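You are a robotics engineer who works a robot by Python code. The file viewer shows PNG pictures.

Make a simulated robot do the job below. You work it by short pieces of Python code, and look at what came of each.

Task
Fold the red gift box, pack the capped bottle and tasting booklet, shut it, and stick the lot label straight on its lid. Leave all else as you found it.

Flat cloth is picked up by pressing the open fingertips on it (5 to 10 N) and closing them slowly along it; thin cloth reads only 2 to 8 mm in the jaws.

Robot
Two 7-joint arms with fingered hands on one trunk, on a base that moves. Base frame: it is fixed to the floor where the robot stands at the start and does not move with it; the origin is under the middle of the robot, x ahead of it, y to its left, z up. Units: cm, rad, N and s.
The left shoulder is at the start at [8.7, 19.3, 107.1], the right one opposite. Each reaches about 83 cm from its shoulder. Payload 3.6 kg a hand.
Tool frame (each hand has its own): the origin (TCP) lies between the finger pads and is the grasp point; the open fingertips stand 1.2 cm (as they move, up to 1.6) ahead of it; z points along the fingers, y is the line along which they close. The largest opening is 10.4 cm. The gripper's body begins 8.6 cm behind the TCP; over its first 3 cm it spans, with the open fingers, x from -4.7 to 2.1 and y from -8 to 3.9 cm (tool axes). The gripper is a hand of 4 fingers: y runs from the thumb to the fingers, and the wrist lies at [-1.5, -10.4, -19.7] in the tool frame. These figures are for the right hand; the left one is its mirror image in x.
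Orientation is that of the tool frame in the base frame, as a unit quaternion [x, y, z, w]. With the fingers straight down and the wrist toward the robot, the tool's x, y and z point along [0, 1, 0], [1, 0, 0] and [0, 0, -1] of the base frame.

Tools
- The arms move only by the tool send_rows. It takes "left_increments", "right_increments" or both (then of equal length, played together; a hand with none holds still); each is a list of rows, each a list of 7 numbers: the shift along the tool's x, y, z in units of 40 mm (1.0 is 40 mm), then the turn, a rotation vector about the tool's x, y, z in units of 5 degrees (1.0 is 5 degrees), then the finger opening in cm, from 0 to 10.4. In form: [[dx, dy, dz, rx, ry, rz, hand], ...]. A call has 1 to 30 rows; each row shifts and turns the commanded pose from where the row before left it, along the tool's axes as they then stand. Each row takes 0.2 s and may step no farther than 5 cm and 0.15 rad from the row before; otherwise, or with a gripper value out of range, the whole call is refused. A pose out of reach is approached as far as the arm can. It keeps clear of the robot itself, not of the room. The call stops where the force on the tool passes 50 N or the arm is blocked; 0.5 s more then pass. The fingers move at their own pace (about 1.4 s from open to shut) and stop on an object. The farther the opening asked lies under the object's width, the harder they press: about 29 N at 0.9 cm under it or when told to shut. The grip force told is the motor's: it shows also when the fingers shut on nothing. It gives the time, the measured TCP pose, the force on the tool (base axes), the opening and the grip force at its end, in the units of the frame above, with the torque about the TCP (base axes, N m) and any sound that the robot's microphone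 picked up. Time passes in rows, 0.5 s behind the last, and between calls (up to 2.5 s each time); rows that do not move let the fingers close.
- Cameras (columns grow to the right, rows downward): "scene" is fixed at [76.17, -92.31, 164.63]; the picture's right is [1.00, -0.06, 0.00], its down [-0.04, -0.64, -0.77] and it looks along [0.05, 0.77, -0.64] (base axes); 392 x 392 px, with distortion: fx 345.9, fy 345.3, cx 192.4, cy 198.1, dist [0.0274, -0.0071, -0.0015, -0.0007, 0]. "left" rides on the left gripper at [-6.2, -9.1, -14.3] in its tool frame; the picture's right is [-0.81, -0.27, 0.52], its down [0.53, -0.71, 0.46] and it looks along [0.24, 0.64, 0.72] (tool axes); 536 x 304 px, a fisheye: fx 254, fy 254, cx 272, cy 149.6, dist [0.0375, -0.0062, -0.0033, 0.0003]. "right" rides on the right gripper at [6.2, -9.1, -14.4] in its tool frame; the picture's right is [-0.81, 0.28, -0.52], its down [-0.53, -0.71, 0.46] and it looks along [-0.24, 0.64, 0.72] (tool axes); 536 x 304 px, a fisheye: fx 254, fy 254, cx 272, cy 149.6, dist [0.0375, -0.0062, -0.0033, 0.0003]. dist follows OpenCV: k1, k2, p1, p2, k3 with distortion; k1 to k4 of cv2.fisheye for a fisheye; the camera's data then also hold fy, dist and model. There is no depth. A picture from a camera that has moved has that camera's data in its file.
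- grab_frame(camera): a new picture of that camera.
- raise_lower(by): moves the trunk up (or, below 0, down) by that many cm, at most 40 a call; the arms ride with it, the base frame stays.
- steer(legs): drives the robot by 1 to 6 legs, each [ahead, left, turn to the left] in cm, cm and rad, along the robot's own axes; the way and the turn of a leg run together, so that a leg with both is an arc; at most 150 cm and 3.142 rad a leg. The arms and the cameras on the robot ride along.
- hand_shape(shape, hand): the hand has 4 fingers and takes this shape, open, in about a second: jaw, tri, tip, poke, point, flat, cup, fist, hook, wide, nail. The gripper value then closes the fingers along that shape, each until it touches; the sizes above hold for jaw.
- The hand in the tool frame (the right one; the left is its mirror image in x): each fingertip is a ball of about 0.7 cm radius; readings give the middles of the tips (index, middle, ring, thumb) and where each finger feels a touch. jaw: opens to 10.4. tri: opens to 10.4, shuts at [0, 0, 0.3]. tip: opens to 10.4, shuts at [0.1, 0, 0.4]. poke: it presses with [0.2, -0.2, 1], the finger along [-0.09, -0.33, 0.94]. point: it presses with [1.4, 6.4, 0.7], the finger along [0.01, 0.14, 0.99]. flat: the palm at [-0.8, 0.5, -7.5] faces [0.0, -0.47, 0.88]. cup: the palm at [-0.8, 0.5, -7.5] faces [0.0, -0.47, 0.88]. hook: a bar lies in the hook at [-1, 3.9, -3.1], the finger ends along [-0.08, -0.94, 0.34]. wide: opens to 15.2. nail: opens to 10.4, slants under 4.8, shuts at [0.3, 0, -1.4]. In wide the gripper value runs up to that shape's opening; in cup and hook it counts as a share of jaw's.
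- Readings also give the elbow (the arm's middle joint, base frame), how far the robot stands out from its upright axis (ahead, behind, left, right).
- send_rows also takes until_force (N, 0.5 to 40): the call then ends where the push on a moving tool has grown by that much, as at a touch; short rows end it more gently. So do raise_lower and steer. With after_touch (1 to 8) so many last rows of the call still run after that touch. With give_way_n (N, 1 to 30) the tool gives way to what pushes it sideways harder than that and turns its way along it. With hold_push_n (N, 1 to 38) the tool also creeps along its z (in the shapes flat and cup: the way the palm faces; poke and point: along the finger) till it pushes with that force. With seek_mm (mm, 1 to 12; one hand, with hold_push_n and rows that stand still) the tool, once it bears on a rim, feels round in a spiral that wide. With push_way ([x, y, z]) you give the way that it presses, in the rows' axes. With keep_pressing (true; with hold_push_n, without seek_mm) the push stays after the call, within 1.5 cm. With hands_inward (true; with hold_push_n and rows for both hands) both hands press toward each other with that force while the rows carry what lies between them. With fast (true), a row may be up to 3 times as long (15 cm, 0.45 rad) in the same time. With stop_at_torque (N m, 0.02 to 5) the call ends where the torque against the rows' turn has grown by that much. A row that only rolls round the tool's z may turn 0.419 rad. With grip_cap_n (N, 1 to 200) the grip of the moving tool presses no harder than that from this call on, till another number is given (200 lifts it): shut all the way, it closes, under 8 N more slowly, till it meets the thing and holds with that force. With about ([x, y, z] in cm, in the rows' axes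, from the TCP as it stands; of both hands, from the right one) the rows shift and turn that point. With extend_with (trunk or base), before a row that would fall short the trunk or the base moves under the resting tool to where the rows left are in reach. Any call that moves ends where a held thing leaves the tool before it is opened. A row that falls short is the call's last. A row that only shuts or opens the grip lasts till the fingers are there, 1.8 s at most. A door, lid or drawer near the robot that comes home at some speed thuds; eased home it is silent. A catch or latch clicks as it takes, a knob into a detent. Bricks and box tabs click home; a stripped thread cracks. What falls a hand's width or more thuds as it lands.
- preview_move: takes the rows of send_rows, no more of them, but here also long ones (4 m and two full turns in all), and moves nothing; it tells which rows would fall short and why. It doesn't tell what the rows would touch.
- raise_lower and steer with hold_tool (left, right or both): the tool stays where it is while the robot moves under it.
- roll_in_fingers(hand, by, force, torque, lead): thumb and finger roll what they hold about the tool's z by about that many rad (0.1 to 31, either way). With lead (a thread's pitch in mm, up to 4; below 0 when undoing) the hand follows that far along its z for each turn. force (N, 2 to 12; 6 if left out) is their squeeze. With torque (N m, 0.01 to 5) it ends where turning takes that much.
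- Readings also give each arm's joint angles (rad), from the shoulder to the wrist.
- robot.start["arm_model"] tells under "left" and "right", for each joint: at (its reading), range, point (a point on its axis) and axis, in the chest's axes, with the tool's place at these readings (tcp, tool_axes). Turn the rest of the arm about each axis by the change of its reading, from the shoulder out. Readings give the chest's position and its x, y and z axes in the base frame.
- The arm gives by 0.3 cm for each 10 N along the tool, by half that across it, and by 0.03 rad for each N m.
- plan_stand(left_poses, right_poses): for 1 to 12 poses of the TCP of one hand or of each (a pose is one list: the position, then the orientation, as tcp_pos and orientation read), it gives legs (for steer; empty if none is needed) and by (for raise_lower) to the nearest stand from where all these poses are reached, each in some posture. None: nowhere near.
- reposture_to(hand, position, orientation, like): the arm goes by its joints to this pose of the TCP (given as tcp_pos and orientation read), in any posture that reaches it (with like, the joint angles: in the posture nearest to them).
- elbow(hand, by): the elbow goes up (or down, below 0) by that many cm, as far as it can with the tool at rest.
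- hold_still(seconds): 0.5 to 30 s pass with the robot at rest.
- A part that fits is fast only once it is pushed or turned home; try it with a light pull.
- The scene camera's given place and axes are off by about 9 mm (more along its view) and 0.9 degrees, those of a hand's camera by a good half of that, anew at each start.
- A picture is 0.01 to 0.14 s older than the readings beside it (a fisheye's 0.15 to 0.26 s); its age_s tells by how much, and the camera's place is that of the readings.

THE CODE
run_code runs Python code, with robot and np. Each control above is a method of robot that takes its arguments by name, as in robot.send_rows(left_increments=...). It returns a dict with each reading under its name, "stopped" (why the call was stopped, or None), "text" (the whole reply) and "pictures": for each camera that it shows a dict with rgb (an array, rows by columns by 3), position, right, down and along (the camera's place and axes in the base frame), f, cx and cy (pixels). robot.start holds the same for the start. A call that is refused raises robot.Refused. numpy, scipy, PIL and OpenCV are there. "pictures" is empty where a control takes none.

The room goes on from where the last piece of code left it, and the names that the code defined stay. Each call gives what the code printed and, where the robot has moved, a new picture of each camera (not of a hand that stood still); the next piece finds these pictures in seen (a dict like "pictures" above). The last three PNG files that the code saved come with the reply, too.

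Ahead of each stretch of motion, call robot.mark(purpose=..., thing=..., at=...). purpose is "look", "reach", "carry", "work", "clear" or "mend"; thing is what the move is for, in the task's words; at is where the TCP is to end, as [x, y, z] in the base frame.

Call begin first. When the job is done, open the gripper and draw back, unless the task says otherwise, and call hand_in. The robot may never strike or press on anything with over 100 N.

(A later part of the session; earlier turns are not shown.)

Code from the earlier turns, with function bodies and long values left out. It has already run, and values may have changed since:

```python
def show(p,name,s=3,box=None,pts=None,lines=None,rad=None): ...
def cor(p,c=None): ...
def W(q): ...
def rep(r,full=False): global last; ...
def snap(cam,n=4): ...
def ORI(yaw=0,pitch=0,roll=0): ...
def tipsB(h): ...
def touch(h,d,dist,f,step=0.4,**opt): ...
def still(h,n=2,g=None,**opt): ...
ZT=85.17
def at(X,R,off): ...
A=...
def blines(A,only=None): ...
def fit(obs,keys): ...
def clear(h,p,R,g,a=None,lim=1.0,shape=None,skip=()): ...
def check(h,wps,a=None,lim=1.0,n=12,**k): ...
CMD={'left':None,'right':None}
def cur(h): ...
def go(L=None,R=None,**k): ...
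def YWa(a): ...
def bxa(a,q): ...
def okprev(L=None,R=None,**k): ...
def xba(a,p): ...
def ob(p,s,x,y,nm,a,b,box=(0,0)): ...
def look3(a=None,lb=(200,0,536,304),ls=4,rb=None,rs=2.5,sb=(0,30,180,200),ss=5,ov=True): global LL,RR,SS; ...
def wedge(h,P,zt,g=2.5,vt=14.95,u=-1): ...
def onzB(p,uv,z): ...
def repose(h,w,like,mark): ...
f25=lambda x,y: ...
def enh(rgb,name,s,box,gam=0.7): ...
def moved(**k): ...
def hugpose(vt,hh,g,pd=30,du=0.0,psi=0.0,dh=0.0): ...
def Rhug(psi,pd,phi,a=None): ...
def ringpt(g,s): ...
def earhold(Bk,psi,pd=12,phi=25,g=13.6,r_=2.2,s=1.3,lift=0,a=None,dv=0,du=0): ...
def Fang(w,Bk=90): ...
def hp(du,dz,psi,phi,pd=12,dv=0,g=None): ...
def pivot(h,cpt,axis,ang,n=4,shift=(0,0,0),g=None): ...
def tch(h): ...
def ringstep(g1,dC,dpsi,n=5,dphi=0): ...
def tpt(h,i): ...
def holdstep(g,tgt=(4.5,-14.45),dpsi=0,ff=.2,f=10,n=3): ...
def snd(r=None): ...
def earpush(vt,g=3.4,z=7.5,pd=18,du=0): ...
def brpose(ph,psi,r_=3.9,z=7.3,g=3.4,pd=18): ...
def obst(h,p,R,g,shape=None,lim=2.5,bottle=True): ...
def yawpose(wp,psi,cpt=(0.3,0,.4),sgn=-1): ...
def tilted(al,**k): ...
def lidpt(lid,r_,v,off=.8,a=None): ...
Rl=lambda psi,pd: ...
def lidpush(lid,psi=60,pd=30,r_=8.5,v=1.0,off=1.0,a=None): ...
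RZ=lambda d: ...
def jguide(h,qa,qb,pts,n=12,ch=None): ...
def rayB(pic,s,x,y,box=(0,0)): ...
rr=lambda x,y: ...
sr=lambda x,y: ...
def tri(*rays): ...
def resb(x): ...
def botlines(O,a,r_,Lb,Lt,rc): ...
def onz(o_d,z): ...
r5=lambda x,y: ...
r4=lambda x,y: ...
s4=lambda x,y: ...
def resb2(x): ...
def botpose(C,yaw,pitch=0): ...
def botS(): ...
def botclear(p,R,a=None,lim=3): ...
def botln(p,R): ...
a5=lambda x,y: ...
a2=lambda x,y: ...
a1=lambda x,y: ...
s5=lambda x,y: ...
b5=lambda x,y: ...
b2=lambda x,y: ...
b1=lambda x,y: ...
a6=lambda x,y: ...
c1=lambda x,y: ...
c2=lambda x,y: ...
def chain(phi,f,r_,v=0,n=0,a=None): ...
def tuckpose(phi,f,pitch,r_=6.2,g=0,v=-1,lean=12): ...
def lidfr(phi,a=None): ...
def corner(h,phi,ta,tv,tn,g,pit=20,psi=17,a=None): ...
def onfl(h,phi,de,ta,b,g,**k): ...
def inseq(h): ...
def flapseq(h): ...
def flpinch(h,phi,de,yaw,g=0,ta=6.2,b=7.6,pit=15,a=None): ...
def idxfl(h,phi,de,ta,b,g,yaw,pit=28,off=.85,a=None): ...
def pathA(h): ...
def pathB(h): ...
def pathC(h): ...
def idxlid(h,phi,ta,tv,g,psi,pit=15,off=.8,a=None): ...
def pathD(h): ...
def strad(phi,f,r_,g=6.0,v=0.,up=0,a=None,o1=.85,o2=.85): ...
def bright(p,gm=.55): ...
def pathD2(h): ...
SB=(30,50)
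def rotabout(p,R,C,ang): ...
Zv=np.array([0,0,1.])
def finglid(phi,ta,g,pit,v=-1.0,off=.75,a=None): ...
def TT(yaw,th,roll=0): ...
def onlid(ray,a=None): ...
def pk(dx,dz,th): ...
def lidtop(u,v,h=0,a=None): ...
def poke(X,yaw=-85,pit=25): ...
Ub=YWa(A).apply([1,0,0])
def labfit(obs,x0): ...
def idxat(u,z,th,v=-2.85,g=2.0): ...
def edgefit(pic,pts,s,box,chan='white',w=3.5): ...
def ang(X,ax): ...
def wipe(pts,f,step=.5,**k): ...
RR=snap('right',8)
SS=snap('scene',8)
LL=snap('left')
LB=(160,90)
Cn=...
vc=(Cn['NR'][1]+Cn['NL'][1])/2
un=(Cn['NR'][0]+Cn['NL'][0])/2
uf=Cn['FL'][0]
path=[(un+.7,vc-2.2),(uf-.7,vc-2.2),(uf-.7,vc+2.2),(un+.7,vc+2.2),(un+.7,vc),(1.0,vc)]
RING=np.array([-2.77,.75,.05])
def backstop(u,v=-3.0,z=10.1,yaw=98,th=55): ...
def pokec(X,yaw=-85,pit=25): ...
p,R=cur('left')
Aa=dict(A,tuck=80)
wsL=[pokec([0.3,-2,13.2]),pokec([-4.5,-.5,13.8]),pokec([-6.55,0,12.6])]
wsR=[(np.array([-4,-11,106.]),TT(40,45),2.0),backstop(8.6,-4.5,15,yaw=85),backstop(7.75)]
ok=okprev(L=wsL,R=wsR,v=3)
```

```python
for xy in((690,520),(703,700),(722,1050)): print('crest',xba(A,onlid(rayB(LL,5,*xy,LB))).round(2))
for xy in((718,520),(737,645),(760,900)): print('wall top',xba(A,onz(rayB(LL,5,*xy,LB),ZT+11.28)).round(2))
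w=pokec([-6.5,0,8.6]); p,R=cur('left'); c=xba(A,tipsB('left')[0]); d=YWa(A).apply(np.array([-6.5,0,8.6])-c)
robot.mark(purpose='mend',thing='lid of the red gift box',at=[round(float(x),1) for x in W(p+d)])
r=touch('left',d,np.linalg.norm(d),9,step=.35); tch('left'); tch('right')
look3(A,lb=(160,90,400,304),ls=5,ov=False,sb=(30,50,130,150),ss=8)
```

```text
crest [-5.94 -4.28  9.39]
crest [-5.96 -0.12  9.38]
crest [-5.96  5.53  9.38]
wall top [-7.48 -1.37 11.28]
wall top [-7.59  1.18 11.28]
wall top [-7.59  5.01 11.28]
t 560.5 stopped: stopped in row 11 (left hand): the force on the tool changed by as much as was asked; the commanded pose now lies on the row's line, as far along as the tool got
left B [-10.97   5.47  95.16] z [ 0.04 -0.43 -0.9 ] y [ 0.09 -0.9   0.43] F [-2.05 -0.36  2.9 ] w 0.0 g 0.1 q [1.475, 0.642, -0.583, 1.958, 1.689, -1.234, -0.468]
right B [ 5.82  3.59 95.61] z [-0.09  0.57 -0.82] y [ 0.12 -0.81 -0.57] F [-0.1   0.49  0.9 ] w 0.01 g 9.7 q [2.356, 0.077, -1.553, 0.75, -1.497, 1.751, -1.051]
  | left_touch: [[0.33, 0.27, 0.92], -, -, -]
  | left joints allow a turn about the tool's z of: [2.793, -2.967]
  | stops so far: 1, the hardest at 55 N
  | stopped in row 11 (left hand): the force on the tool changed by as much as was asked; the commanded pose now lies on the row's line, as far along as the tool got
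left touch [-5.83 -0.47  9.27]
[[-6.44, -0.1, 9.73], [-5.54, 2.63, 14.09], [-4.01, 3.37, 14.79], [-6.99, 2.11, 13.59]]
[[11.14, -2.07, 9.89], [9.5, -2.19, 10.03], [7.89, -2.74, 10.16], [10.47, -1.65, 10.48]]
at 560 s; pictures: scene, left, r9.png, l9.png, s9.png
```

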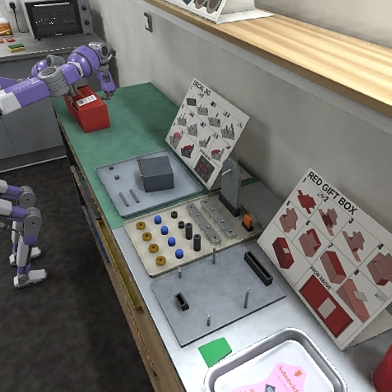

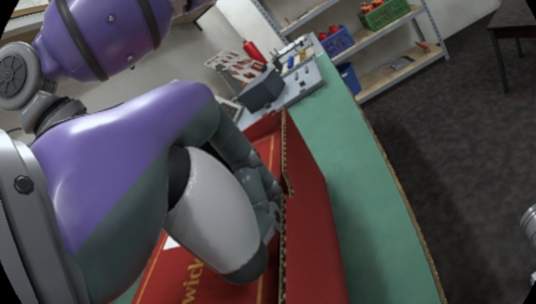

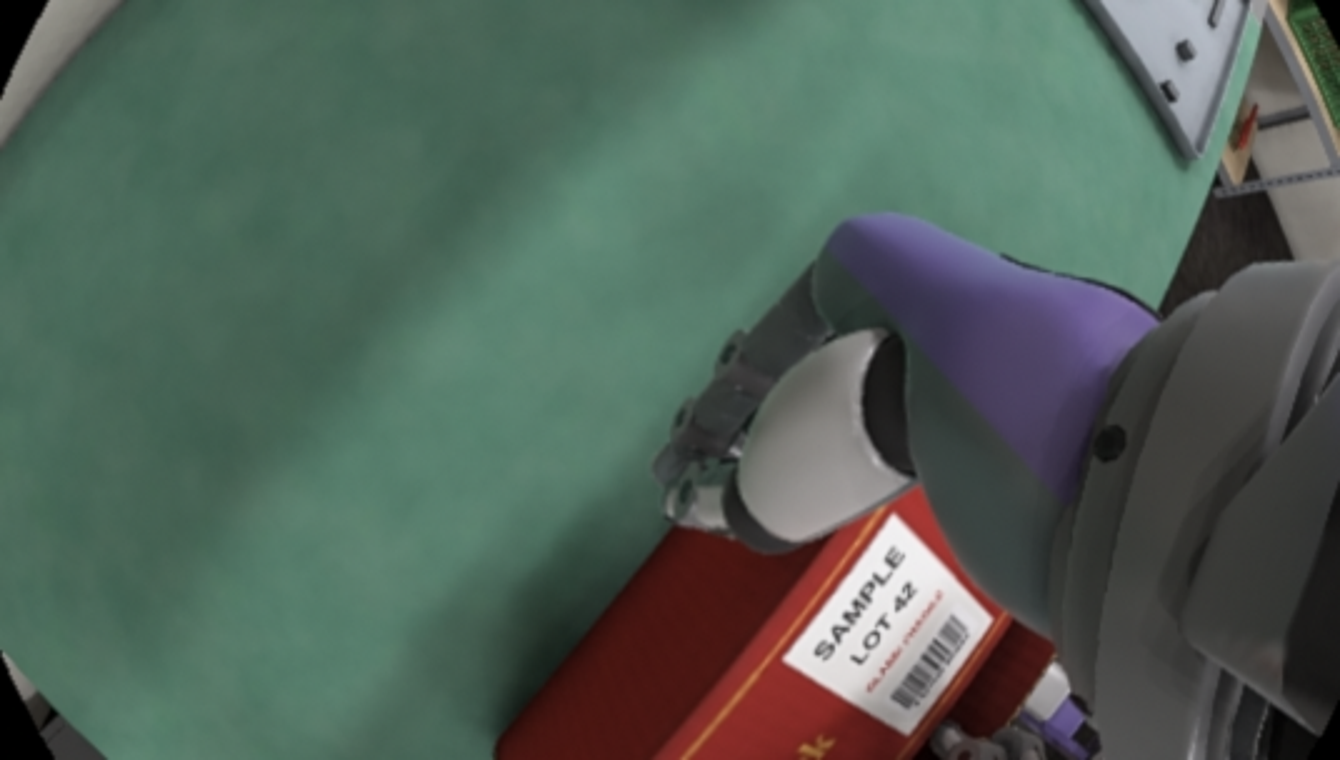

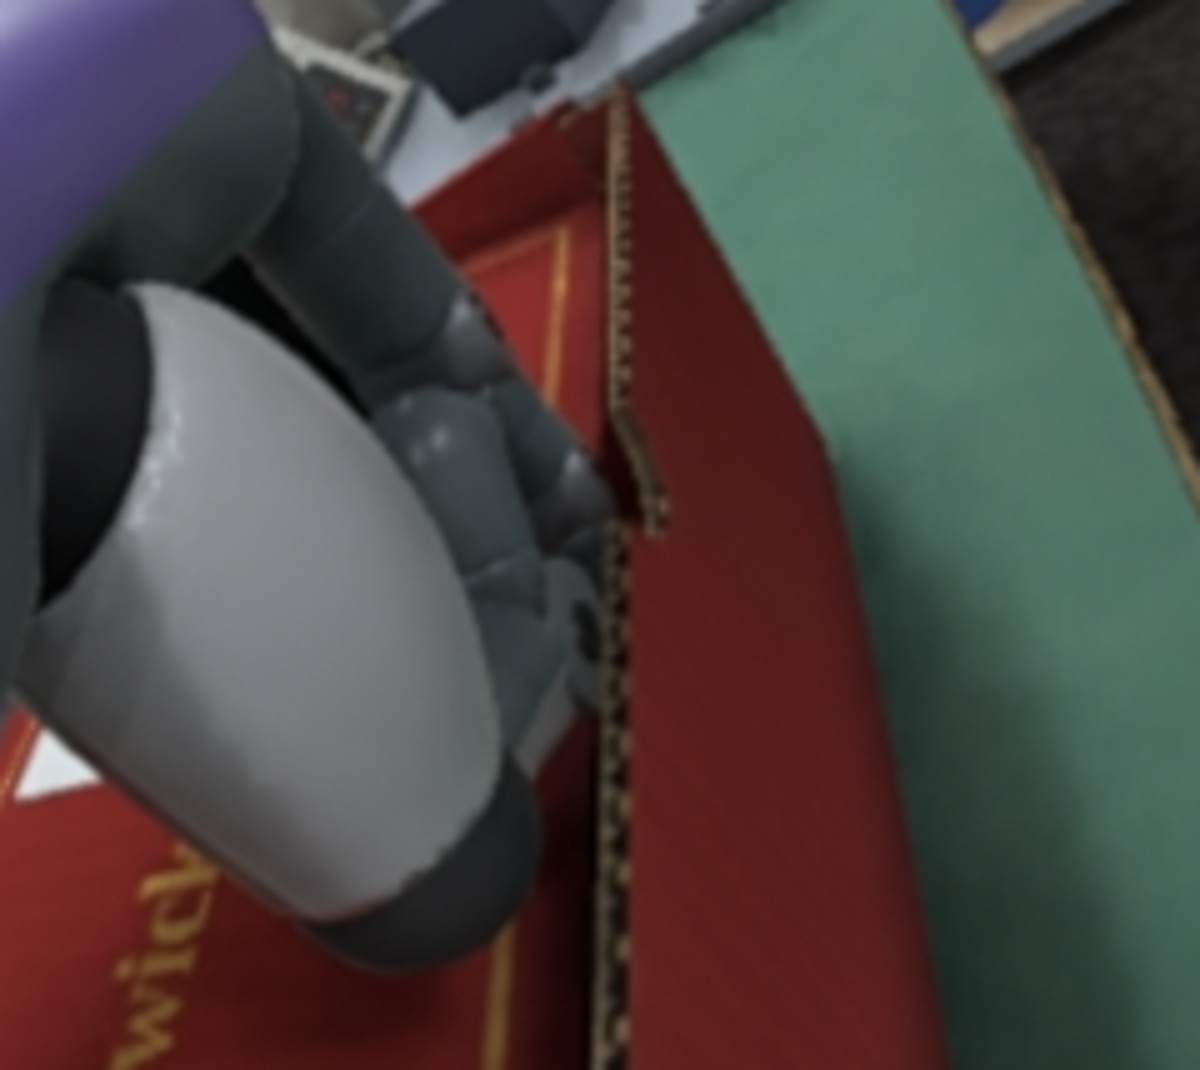

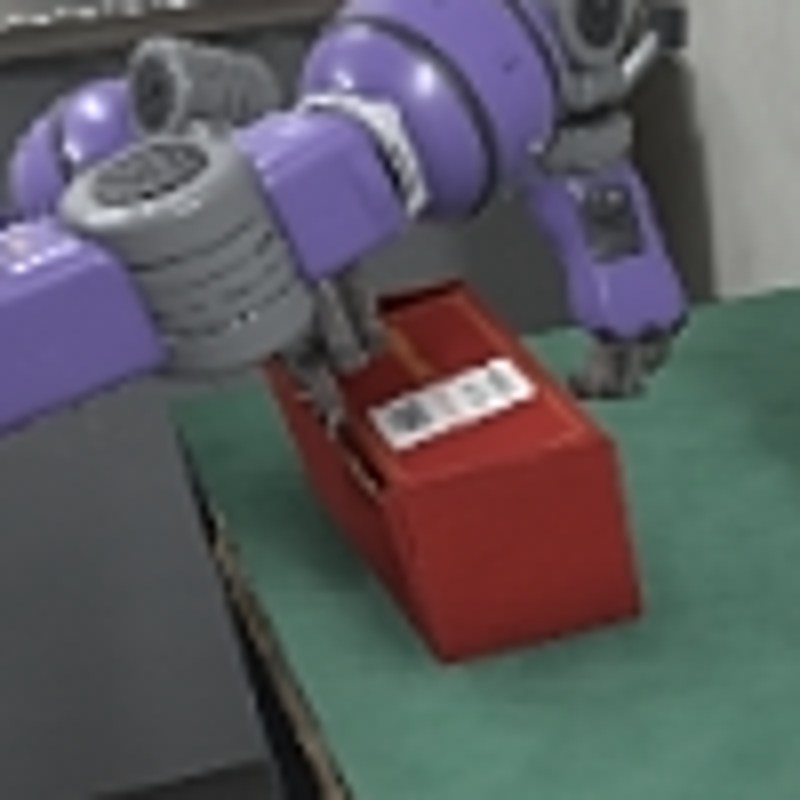

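```python
p,R=cur('left')
rows=[[*map(float,R.inv().apply(-Ub*.22)/4),0,0,0,0.]]+[[*map(float,R.inv().apply(-Zv*.2)/4),0,0,0,0.]]*6
robot.mark(purpose='mend',thing='lid of the red gift box',at=[round(float(x),1) for x in W(p-Ub*.22-Zv*1.2)])
r=rep(robot.send_rows(left_increments=rows,until_force=12)); tch('left'); tch('right')
look3(A,lb=(160,90,400,304),ls=5,ov=False,sb=(30,50,130,150),ss=8)
```

```text
t 562.4 stopped: None
left B [-11.1    5.52  94.23] z [ 0.04 -0.42 -0.91] y [ 0.09 -0.9   0.43] F [1.02 0.29 7.4 ] w 0.0 g 0.1 q [1.452, 0.646, -0.585, 1.96, 1.688, -1.229, -0.487]
right B [ 5.84  3.6  95.59] z [-0.09  0.57 -0.82] y [ 0.12 -0.81 -0.57] F [-1.02 -0.29 -1.1 ] w 0.01 g 9.7 q [2.356, 0.077, -1.553, 0.75, -1.497, 1.751, -1.051]
  | left_touch: [[0.19, 0.1, 0.78], -, -, [-0.84, -2.49, -3.18]]
  | left joints allow a turn about the tool's z of: [2.793, -2.967]
  | stops so far: 1, the hardest at 55 N
left touch [-6.12 -0.22  8.4 ]
left touch [-7.49  3.7  10.89]
[[-6.56, 0.14, 8.71], [-5.65, 2.68, 13.17], [-4.13, 3.4, 13.87], [-7.11, 2.15, 12.66]]
[[11.15, -2.06, 9.87], [9.51, -2.19, 10.01], [7.9, -2.74, 10.14], [10.49, -1.64, 10.46]]
at 562 s; pictures: scene, left, r9.png, l9.png, s9.png
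```

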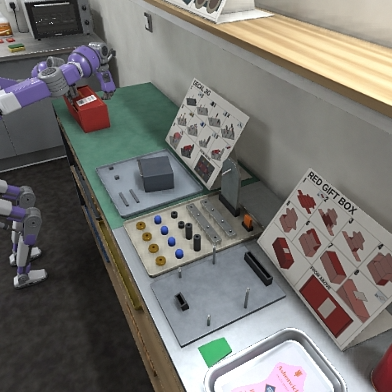

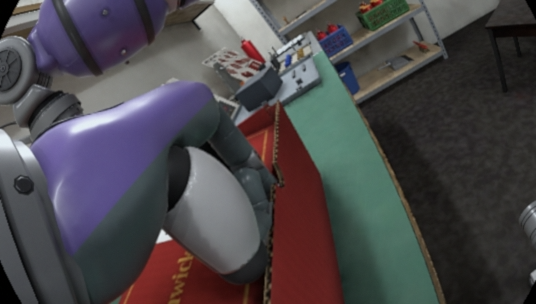

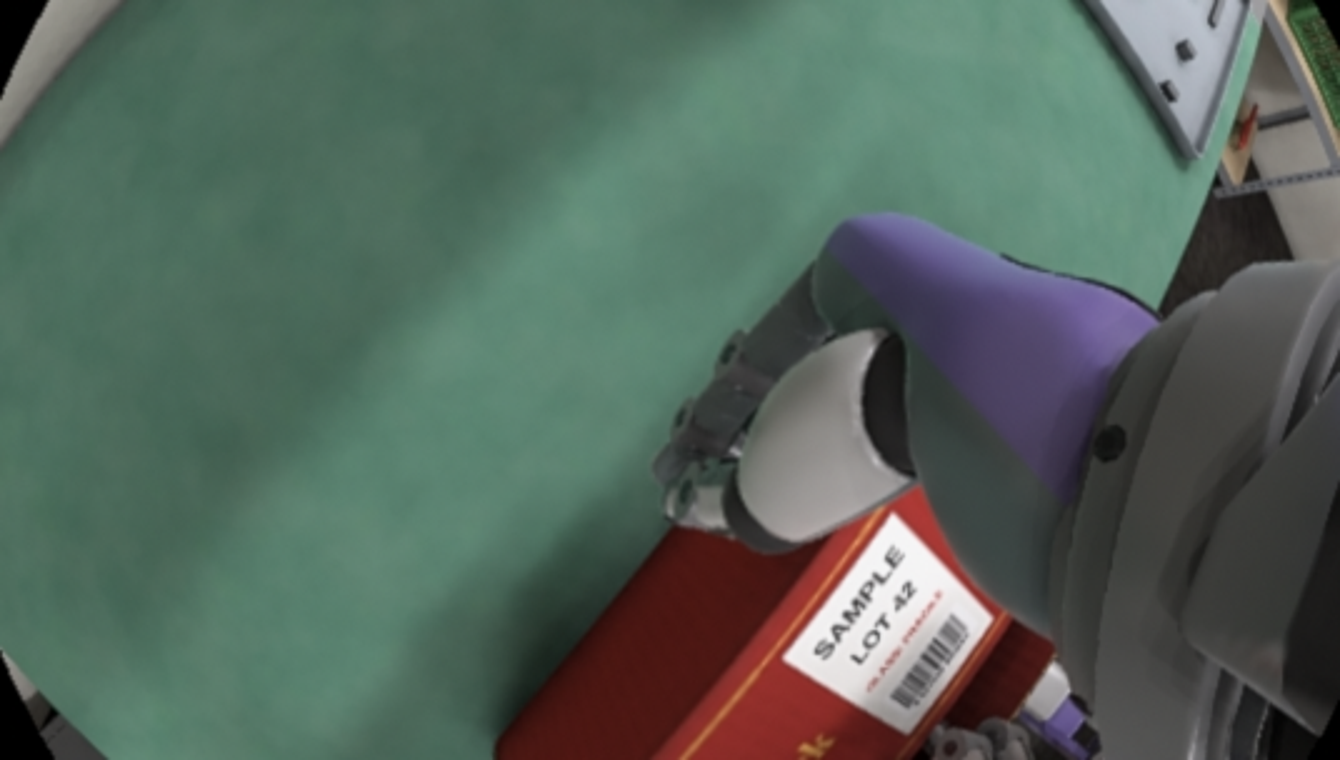

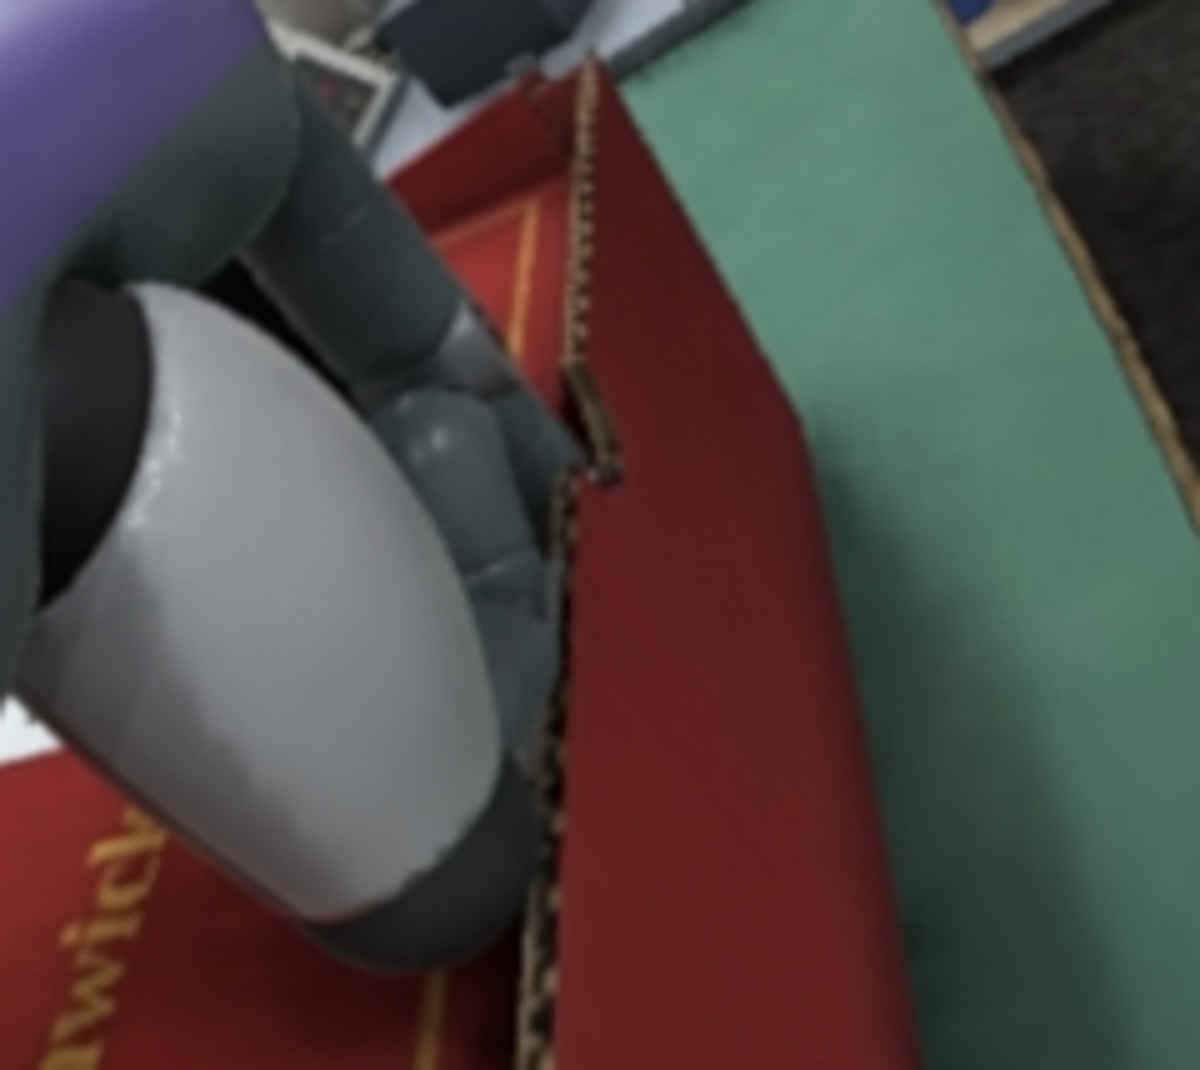

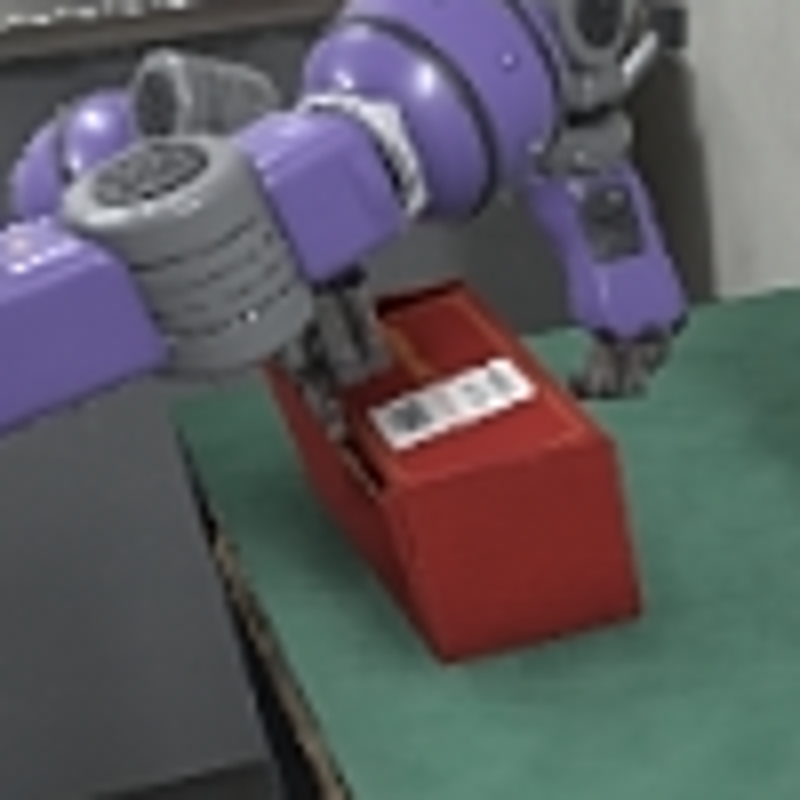

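```python
pl,Rl=cur('left'); pr,Rr=cur('right')
robot.mark(purpose='mend',thing='lid of the red gift box',at=[round(float(x),1) for x in W(pr-Ub*1.0)])
rowsR=[[*map(float,Rr.inv().apply(-Ub*.15)/4),0,0,0,0.]]*5
rowsL=[[*map(float,Rl.inv().apply(Zv*.06+Ub*.02)/4),0,0,0,0.]]*5
r=rep(robot.send_rows(left_increments=rowsL,right_increments=rowsR)); tch('left'); tch('right')
r=touch('right',-Ub,.8,8,step=.08); r=still('right',2); tch('left'); tch('right')
```

```text
t 563.8 stopped: None
left B [-11.05   5.51  94.24] z [ 0.04 -0.42 -0.91] y [ 0.09 -0.9   0.42] F [1.55 0.49 3.4 ] w 0.0 g 0.0 q [1.456, 0.644, -0.586, 1.957, 1.688, -1.232, -0.485]
right B [ 5.2   3.47 95.64] z [-0.09  0.57 -0.82] y [ 0.12 -0.81 -0.57] F [-0.23  0.22 -0.2 ] w 0.01 g 9.8 q [2.356, 0.112, -1.548, 0.829, -1.492, 1.751, -1.007]
  | left_touch: [[0.31, 0.2, 0.82], -, -, [-0.89, -2.54, -3.17]]
  | left joints allow a turn about the tool's z of: [2.793, -2.967]
  | right joints allow a turn about the tool's z of: [0.175, -2.094]
  | stops so far: 1, the hardest at 55 N
left touch [-5.94 -0.33  8.41]
left touch [-7.5   3.72 10.87]
[[-6.53, -0.1, 8.83], [-5.6, 2.64, 13.19], [-4.07, 3.37, 13.89], [-7.05, 2.13, 12.68]]
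[[10.52, -2.18, 9.92], [8.88, -2.3, 10.06], [7.27, -2.85, 10.19], [9.85, -1.76, 10.51]]
t 566.1 stopped: None
left B [-11.16   5.5   94.18] z [ 0.04 -0.42 -0.91] y [ 0.09 -0.9   0.42] F [-5.12  0.63  1.2 ] w 0.0 g 0.1 q [1.452, 0.646, -0.586, 1.965, 1.684, -1.229, -0.482]
right B [ 4.51  3.41 95.59] z [-0.09  0.56 -0.82] y [ 0.13 -0.81 -0.57] F [7.42 0.05 1.9 ] w 0.01 g 9.5 q [2.356, 0.14, -1.545, 0.894, -1.489, 1.749, -0.974]
  | left_touch: [[0.27, 0.25, 0.78], -, -, [-0.99, -2.52, -3.16]]
  | right_touch: [-, -, [-3.49, 1.77, -1.27], -]
  | right joints allow a turn about the tool's z of: [0.349, -2.094]
  | stops so far: 1, the hardest at 55 N
t 566.6 stopped: None
left B [-11.25   5.51  94.18] z [ 0.04 -0.42 -0.91] y [ 0.09 -0.9   0.42] F [-4.32  0.92  0.8 ] w 0.0 g 0.1 q [1.45, 0.646, -0.585, 1.965, 1.686, -1.229, -0.482]
right B [ 4.5   3.4  95.59] z [-0.09  0.56 -0.82] y [ 0.13 -0.81 -0.57] F [ 6.9  -0.59  1.  ] w 0.01 g 10.0 q [2.356, 0.14, -1.545, 0.894, -1.489, 1.751, -0.974]
  | left_mean force: [-4.15, -0.6, 1.38]
  | left_touch: [[0.25, 0.11, 0.9], -, -, [-1.0, -2.5, -3.28]]
  | right_mean force: [6.91, 2.31, 1.16]
  | right_touch: [-, -, [-3.55, 1.69, -1.32], -]
  | right joints allow a turn about the tool's z of: [0.349, -2.094]
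  | stops so far: 1, the hardest at 55 N
left touch [-6.21 -0.29  8.24]
left touch [-7.81  3.72 10.93]
[[-6.74, -0.11, 8.77], [-5.8, 2.66, 13.12], [-4.27, 3.39, 13.82], [-7.25, 2.14, 12.61]]
right touch [ 5.99 -4.82 10.53]
[[9.81, -2.23, 9.87], [8.17, -2.36, 10.01], [6.52, -2.82, 10.29], [9.15, -1.81, 10.46]]
at 567 s; pictures: scene, right
```

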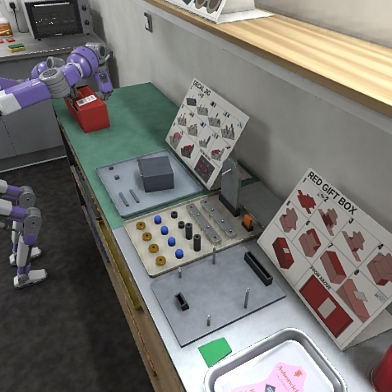

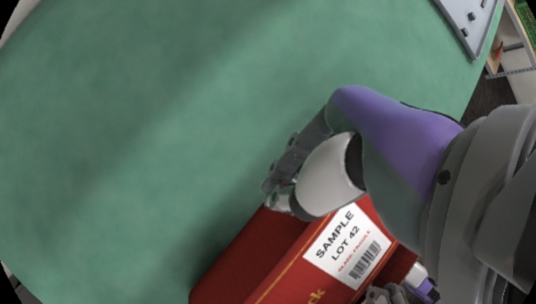

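```python
pl,Rl=cur('left')
robot.mark(purpose='mend',thing='lid of the red gift box',at=[round(float(x),1) for x in W(pl+Zv*1.5)])
steps=[Ub*.15+Zv*.05]*3+[Zv*.25-Ub*.02]*6+[np.zeros(3)]*2
r=rep(robot.send_rows(left_increments=[[*map(float,Rl.inv().apply(s)/4),0,0,0,0.] for s in steps])); tch('left'); tch('right')
look3(A,lb=(160,90,400,304),ls=5,ov=False,sb=(30,50,130,150),ss=8)
```

```text
t 568.9 stopped: None
left B [-11.15   5.41  95.69] z [ 0.04 -0.42 -0.91] y [ 0.09 -0.9   0.42] F [-10.93   0.71  -0.5 ] w 0.0 g 0.0 q [1.491, 0.637, -0.581, 1.955, 1.698, -1.25, -0.454]
right B [ 4.57  3.39 95.64] z [-0.09  0.56 -0.82] y [ 0.13 -0.81 -0.57] F [11.37 -0.25  0.4 ] w 0.01 g 9.8 q [2.356, 0.14, -1.545, 0.892, -1.491, 1.747, -0.976]
  | left_mean force: [-10.28, -3.59, -1.28]
  | left_touch: [[0.33, 0.15, 0.88], -, -, -]
  | right_mean force: [10.7, 4.33, 0.34]
  | right_touch: [-, -, [-3.07, 0.39, 0.14], -]
  | left joints allow a turn about the tool's z of: [2.793, -2.967]
  | stops so far: 1, the hardest at 55 N
left touch [-6.03 -0.41  9.79]
[[-6.66, 0.12, 10.34], [-5.68, 2.54, 14.63], [-4.15, 3.27, 15.33], [-7.14, 2.03, 14.13]]
right touch [ 6.28 -2.88 10.13]
[[9.88, -2.24, 9.92], [8.24, -2.37, 10.06], [6.67, -2.94, 10.21], [9.22, -1.82, 10.51]]
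at 569 s; pictures: scene, left, r9.png, l9.png, s9.png
```

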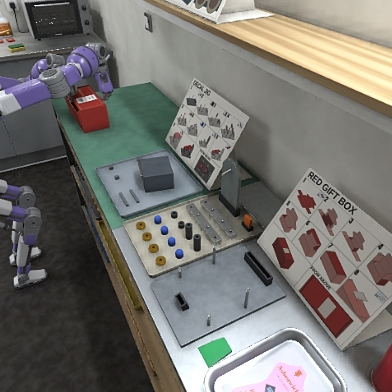

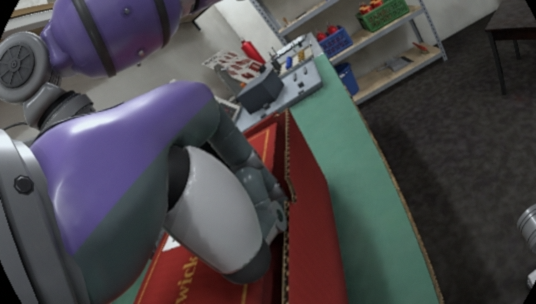

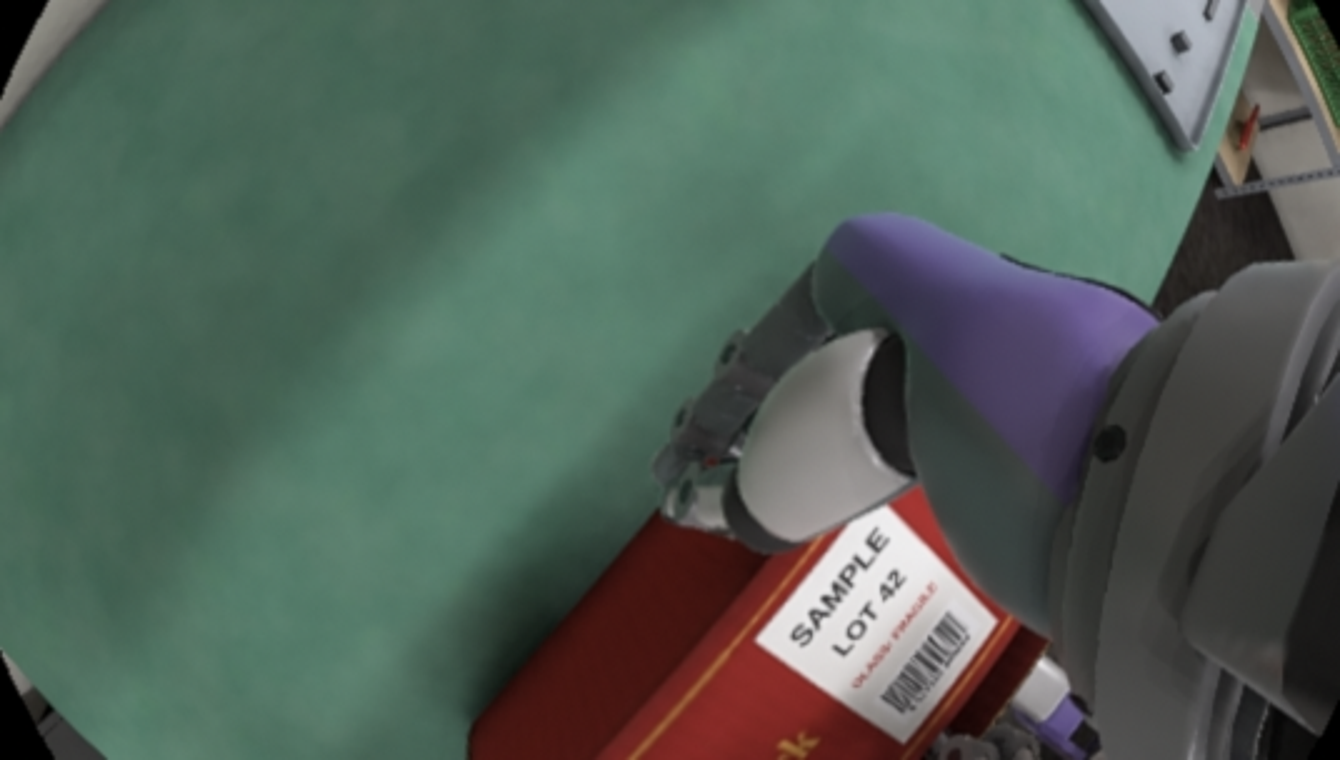

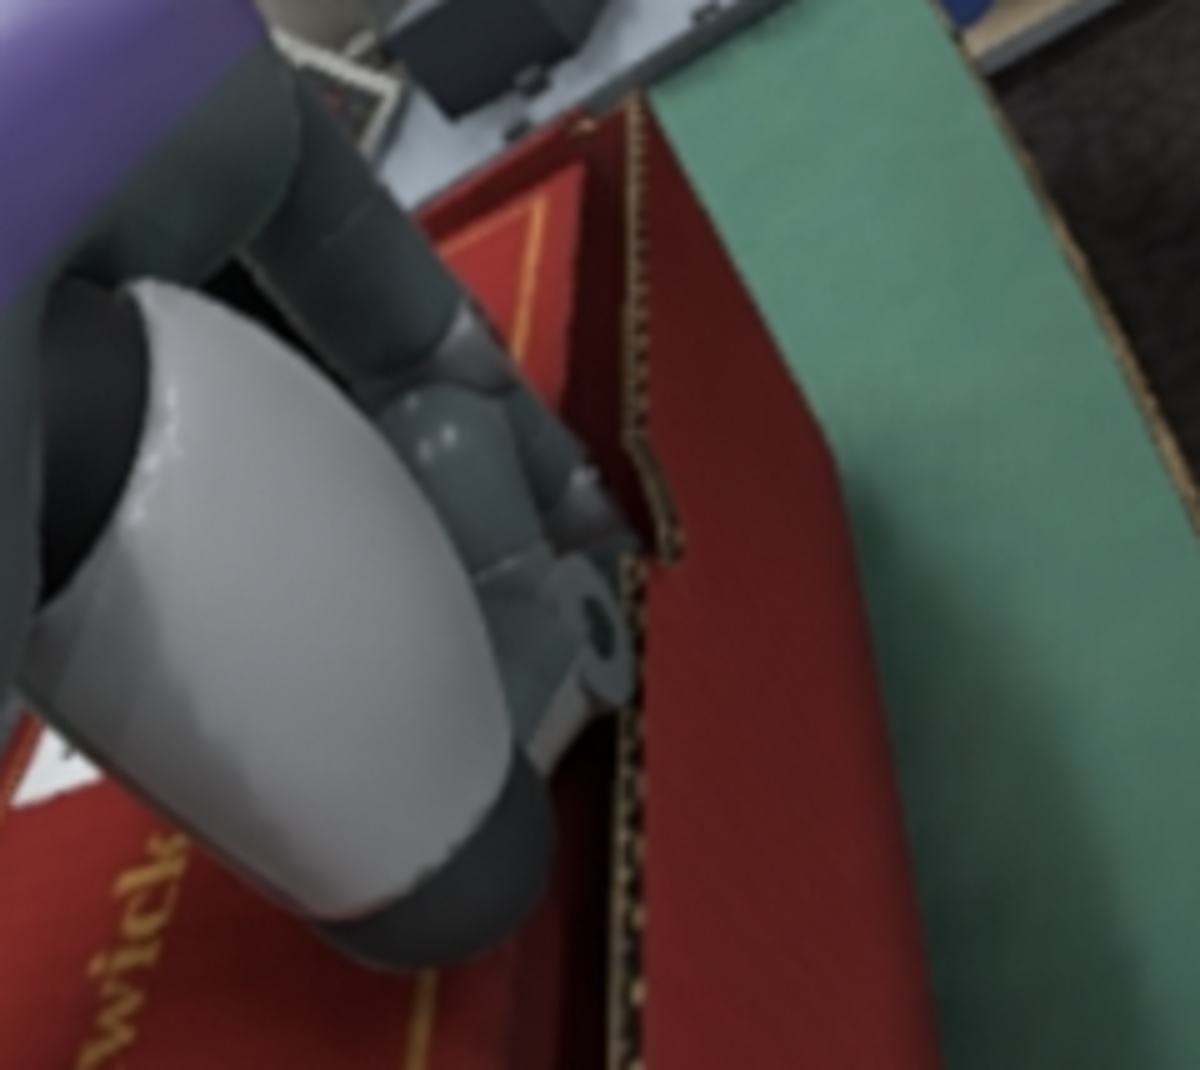

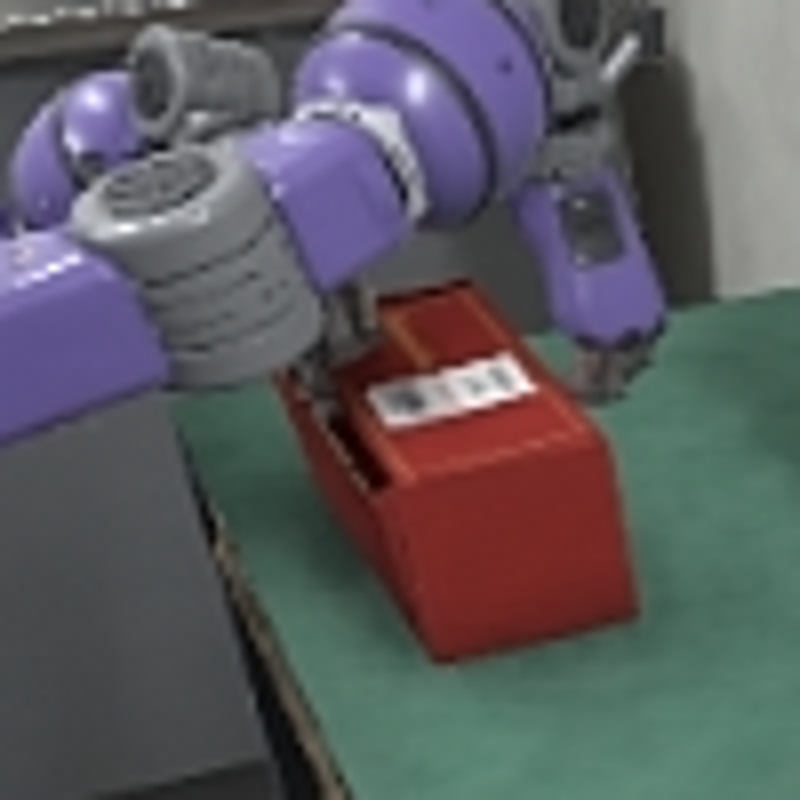

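```python
obs=[ob(LL,5,585,163,'lid',-13.18,12.3,LB),ob(LL,5,540,203,'lid',-12.15,11.38,LB),ob(LL,5,580,107,'iR',-5.95,0,LB),ob(LL,5,640,92,'F',-13.95,11.35,LB),ob(LL,5,835,450,'base',-14.35,-6.35,LB),
     ob(SS,8,638,613,'base',-14.35,6.3,SB),ob(SS,8,607,440,'oR',6.3,11.45,SB),ob(SS,8,440,663,'base',-14.35,-6.3,SB),ob(RR,2.5,470,735,'base',14.35,6.35)]
fit(obs,['du','dv','yaw','lid','F'])
# label corners seen from the right camera and scene give the lid's slope directly
for k,(a_,b_) in dict(FL=((757,640),(512,352)),NL=((908,743),(367,390)),NR=((998,621),(390,428))).items():
    t=tri(rayB(RR,2.5,*a_),rayB(SS,8,*b_,SB)); print(k,xba(A,t[0]).round(2),t[1])
t1=tri(rayB(RR,2.5,757,640),rayB(LL,5,12,808,LB)); print('FL by hands',xba(A,t1[0]).round(2),t1[1])
ln=blines(A,only=('F','B','lid','oL','oR','base')); show(cor(LL),'l9.png',s=8,box=(220,90,340,200),lines=ln)
```

```text
{'du': -5.09, 'dv': 5.74, 'yaw': 1.57, 'lid': 93.34, 'F': 82.24} res [ 0.2 -0.4  1.8 -0.4 -2.8  4.9 -0.3 -0.9  0.  -0.2  0.3 -0.1  0.1 -1.1 -0.5  0.1 -0.3  0.1]
FL [ 5.12  0.05 11.54] [0.24, 0.24]
NL [-3.85  0.32 11.08] [0.32, 0.32]
NR [-4.2  -5.58 10.92] [0.24, 0.24]
FL by hands [ 4.9   0.19 11.55] [0.04, 0.04]
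at 569 s; pictures: l9.png
```

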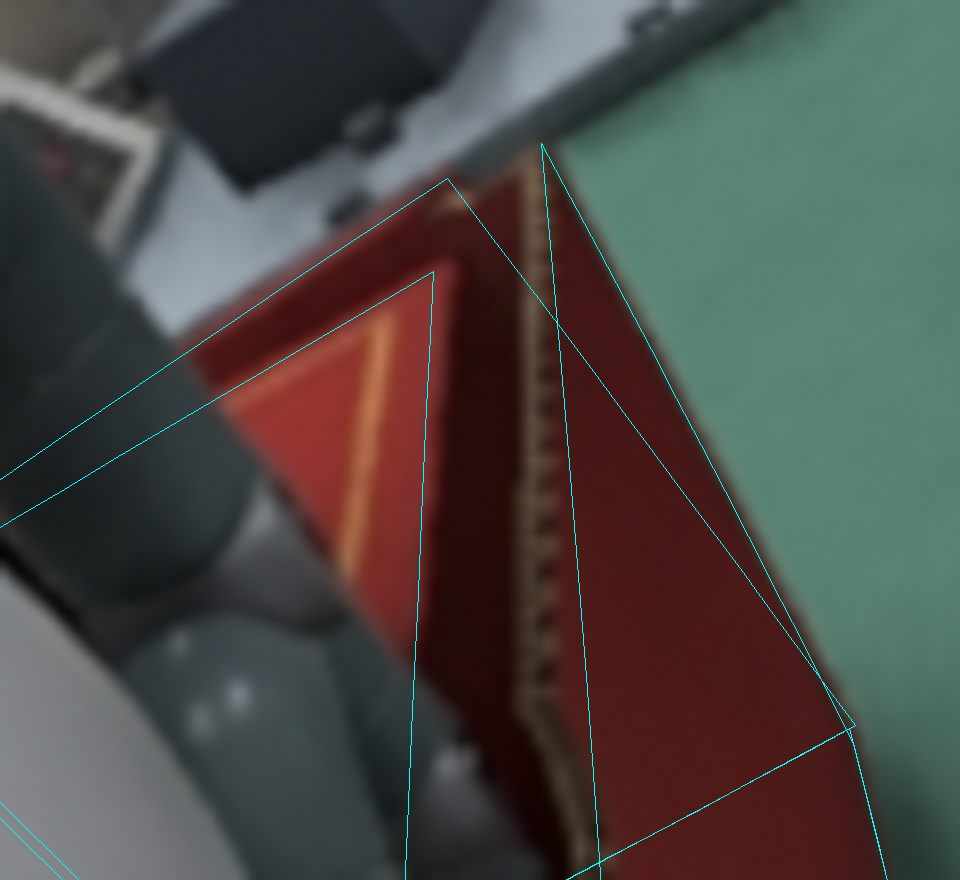

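```python
pl,Rl=cur('left')
robot.mark(purpose='mend',thing='lid of the red gift box',at=[round(float(x),1) for x in W(pl+Zv*.5)])
steps=[Zv*.18-Ub*.01]*3+[-Ub*.25]*3+[np.zeros(3)]*1
r=rep(robot.send_rows(left_increments=[[*map(float,Rl.inv().apply(s)/4),0,0,0,0.] for s in steps])); tch('left'); tch('right')
LL=snap('left'); show(cor(LL),'l9.png',s=5,box=(160,90,400,304))
```

```text
t 570.8 stopped: None
left B [-11.44   5.55  96.34] z [ 0.04 -0.42 -0.91] y [ 0.09 -0.9   0.42] F [-3.84 -0.19 -0.4 ] w 0.0 g 0.0 q [1.497, 0.642, -0.574, 1.976, 1.7, -1.253, -0.429]
right B [ 4.43  3.54 95.78] z [-0.09  0.56 -0.82] y [ 0.13 -0.81 -0.57] F [ 5.88 -0.66  0.4 ] w 0.01 g 9.6 q [2.356, 0.141, -1.545, 0.897, -1.489, 1.749, -0.97]
  | left_touch: [[0.48, 0.91, 1.03], -, -, -]
  | right_touch: [-, -, [-3.5, 1.79, -1.17], -]
  | left joints allow a turn about the tool's z of: [2.793, -2.967]
  | stops so far: 1, the hardest at 55 N
left touch [-5.77 -1.23 10.62]
[[-6.4, -0.85, 11.01], [-5.6, 2.46, 15.28], [-4.06, 3.16, 15.98], [-7.06, 1.96, 14.78]]
right touch [ 6.26 -5.03 10.54]
[[10.05, -2.49, 10.06], [8.42, -2.6, 10.2], [6.85, -3.19, 10.34], [9.4, -2.06, 10.65]]
at 571 s; pictures: scene, left, l9.png
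```

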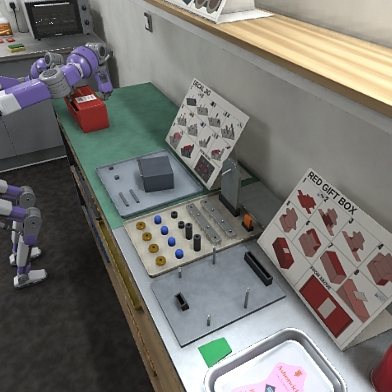

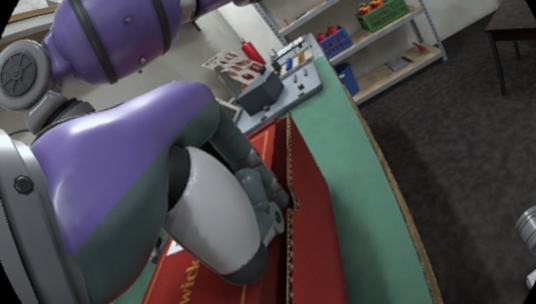

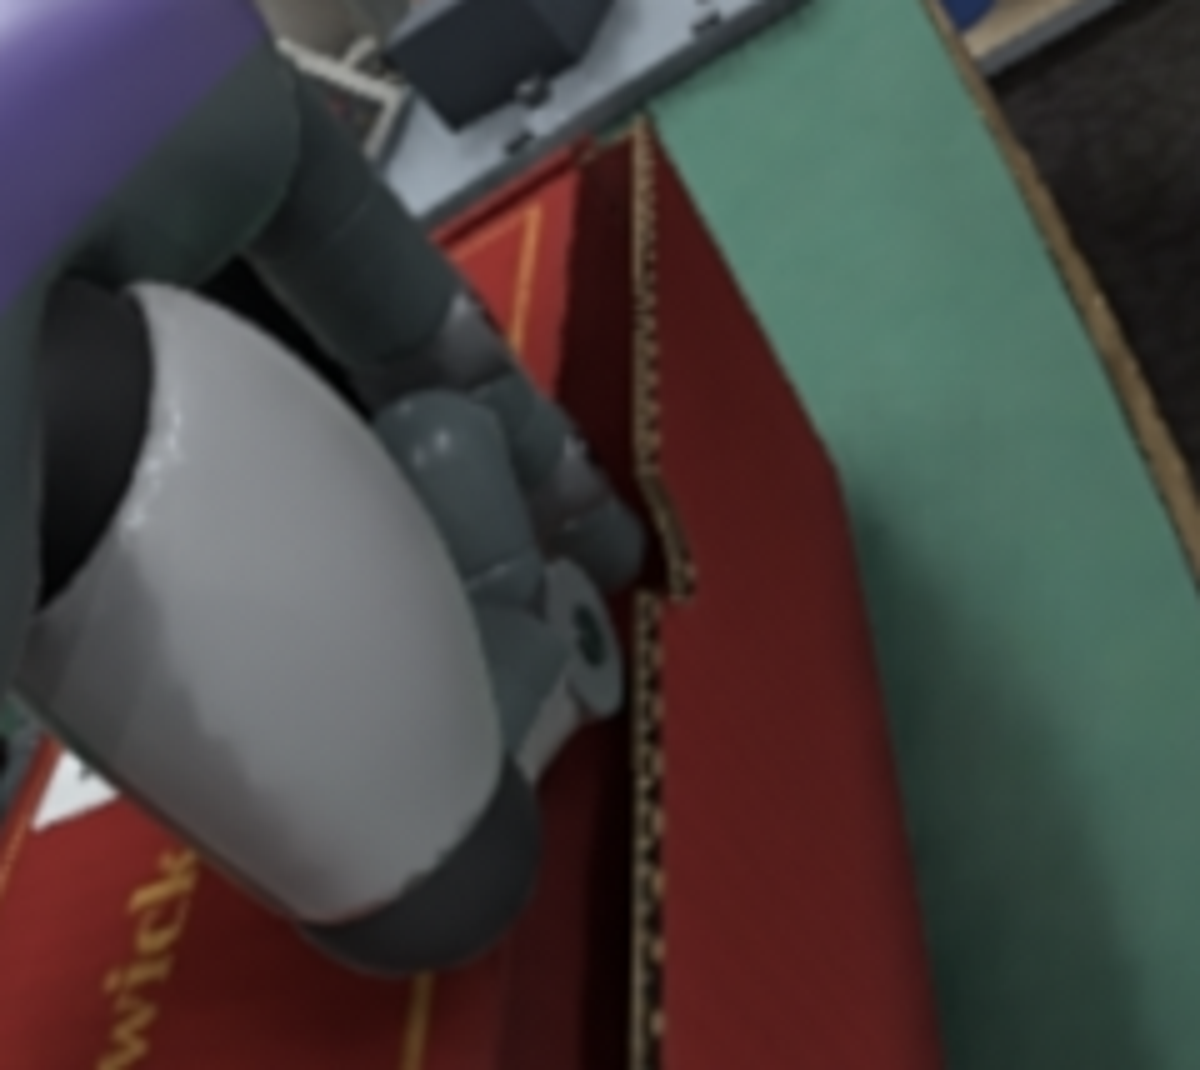

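```python
pl,Rl=cur('left'); CMD['left']=None
ws=[(pl-Ub*.55+Zv*.1,Rl,0,2),pokec([-7.4,-.6,12.7])+(2,),pokec([-9.1,-2.2,12.4]),pokec([-9.0,-3.3,10.0])]
ok=okprev(L=ws,v=1.5); print(ok)
if ok[0]:
    r=go(L=ws,v=1.5,mark=('reach','front wall of the red gift box','L')); tch('left')
    LL=snap('left'); show(cor(LL),'l8.png',s=5,box=(160,90,400,304))
    p,R=cur('left'); robot.mark(purpose='work',thing='front wall of the red gift box',at=[round(float(x),1) for x in W(p+Ub*2.2)])
    r=touch('left',Ub,2.7,12,step=.25); r=still('left',2); tch('left'); tch('right')
    LL=snap('left'); SS=snap('scene'); show(cor(LL),'l9.png',s=5,box=(160,90,400,304)); show(cor(SS),'s9.png',s=8,box=(30,50,130,150))
```

```text
(True, 9, 'every row is in reach')
t 573.8 stopped: None
left B [-13.91   2.33  95.39] z [ 0.05 -0.42 -0.91] y [ 0.11 -0.9   0.42] F [0.24 0.99 0.1 ] w 0.0 g 0.1 q [1.478, 0.611, -0.63, 2.091, 1.574, -1.192, -0.291]
right B [ 4.44  3.56 95.67] z [-0.09  0.56 -0.82] y [ 0.12 -0.81 -0.57] F [ 2.41  0.2  -0.4 ] w 0.01 g 9.6 q [2.356, 0.141, -1.545, 0.901, -1.487, 1.751, -0.965]
  | right_touch: [-, -, [-3.61, 1.65, -1.09], -]
  | left joints allow a turn about the tool's z of: [2.967, -2.793]
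  | stops so far: 1, the hardest at 55 N
[[-9.1, -3.42, 9.94], [-8.26, -0.68, 14.34], [-6.74, 0.07, 15.04], [-9.7, -1.22, 13.82]]
t 576.4 stopped: None
left B [-11.57   2.26  95.55] z [ 0.05 -0.42 -0.9 ] y [ 0.1  -0.9   0.43] F [-9.04  0.26  2.7 ] w 0.0 g 0.0 q [1.508, 0.578, -0.635, 1.988, 1.6, -1.21, -0.361]
right B [ 4.45  3.55 95.71] z [-0.09  0.56 -0.82] y [ 0.12 -0.81 -0.57] F [ 4.91  0.35 -0.8 ] w 0.01 g 10.3 q [2.356, 0.141, -1.545, 0.899, -1.489, 1.749, -0.967]
  | left_touch: [[0.33, 0.12, 0.81], -, -, -]
  | right_touch: [-, -, [-3.49, 1.7, -1.1], -]
  | left joints allow a turn about the tool's z of: [2.269, -2.618]
  | stops so far: 1, the hardest at 55 N
t 576.9 stopped: None
left B [-11.57   2.26  95.54] z [ 0.05 -0.42 -0.9 ] y [ 0.1  -0.9   0.43] F [-9.23  0.57  2.1 ] w 0.0 g 0.0 q [1.508, 0.578, -0.635, 1.988, 1.6, -1.21, -0.361]
right B [ 4.46  3.56 95.7 ] z [-0.09  0.57 -0.82] y [ 0.13 -0.81 -0.57] F [ 7.01  0.36 -1.  ] w 0.01 g 10.1 q [2.356, 0.14, -1.545, 0.899, -1.489, 1.749, -0.967]
  | left_mean force: [-7.99, -4.07, 2.3]
  | left_touch: [[0.25, 0.24, 0.83], -, -, -]
  | right_mean force: [5.21, 2.01, -0.5]
  | right_touch: [-, -, [-3.52, 1.66, -1.1], -]
  | left joints allow a turn about the tool's z of: [2.269, -2.618]
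  | stops so far: 1, the hardest at 55 N
left touch [-6.27 -3.85  9.72]
[[-6.7, -3.47, 10.07], [-5.89, -0.8, 14.48], [-4.37, -0.06, 15.17], [-7.34, -1.34, 13.97]]
right touch [ 6.26 -4.87 10.48]
[[10.09, -2.47, 9.98], [8.45, -2.58, 10.12], [6.92, -3.1, 10.27], [9.43, -2.05, 10.57]]
at 577 s; pictures: scene, left, l8.png, l9.png, s9.png
```

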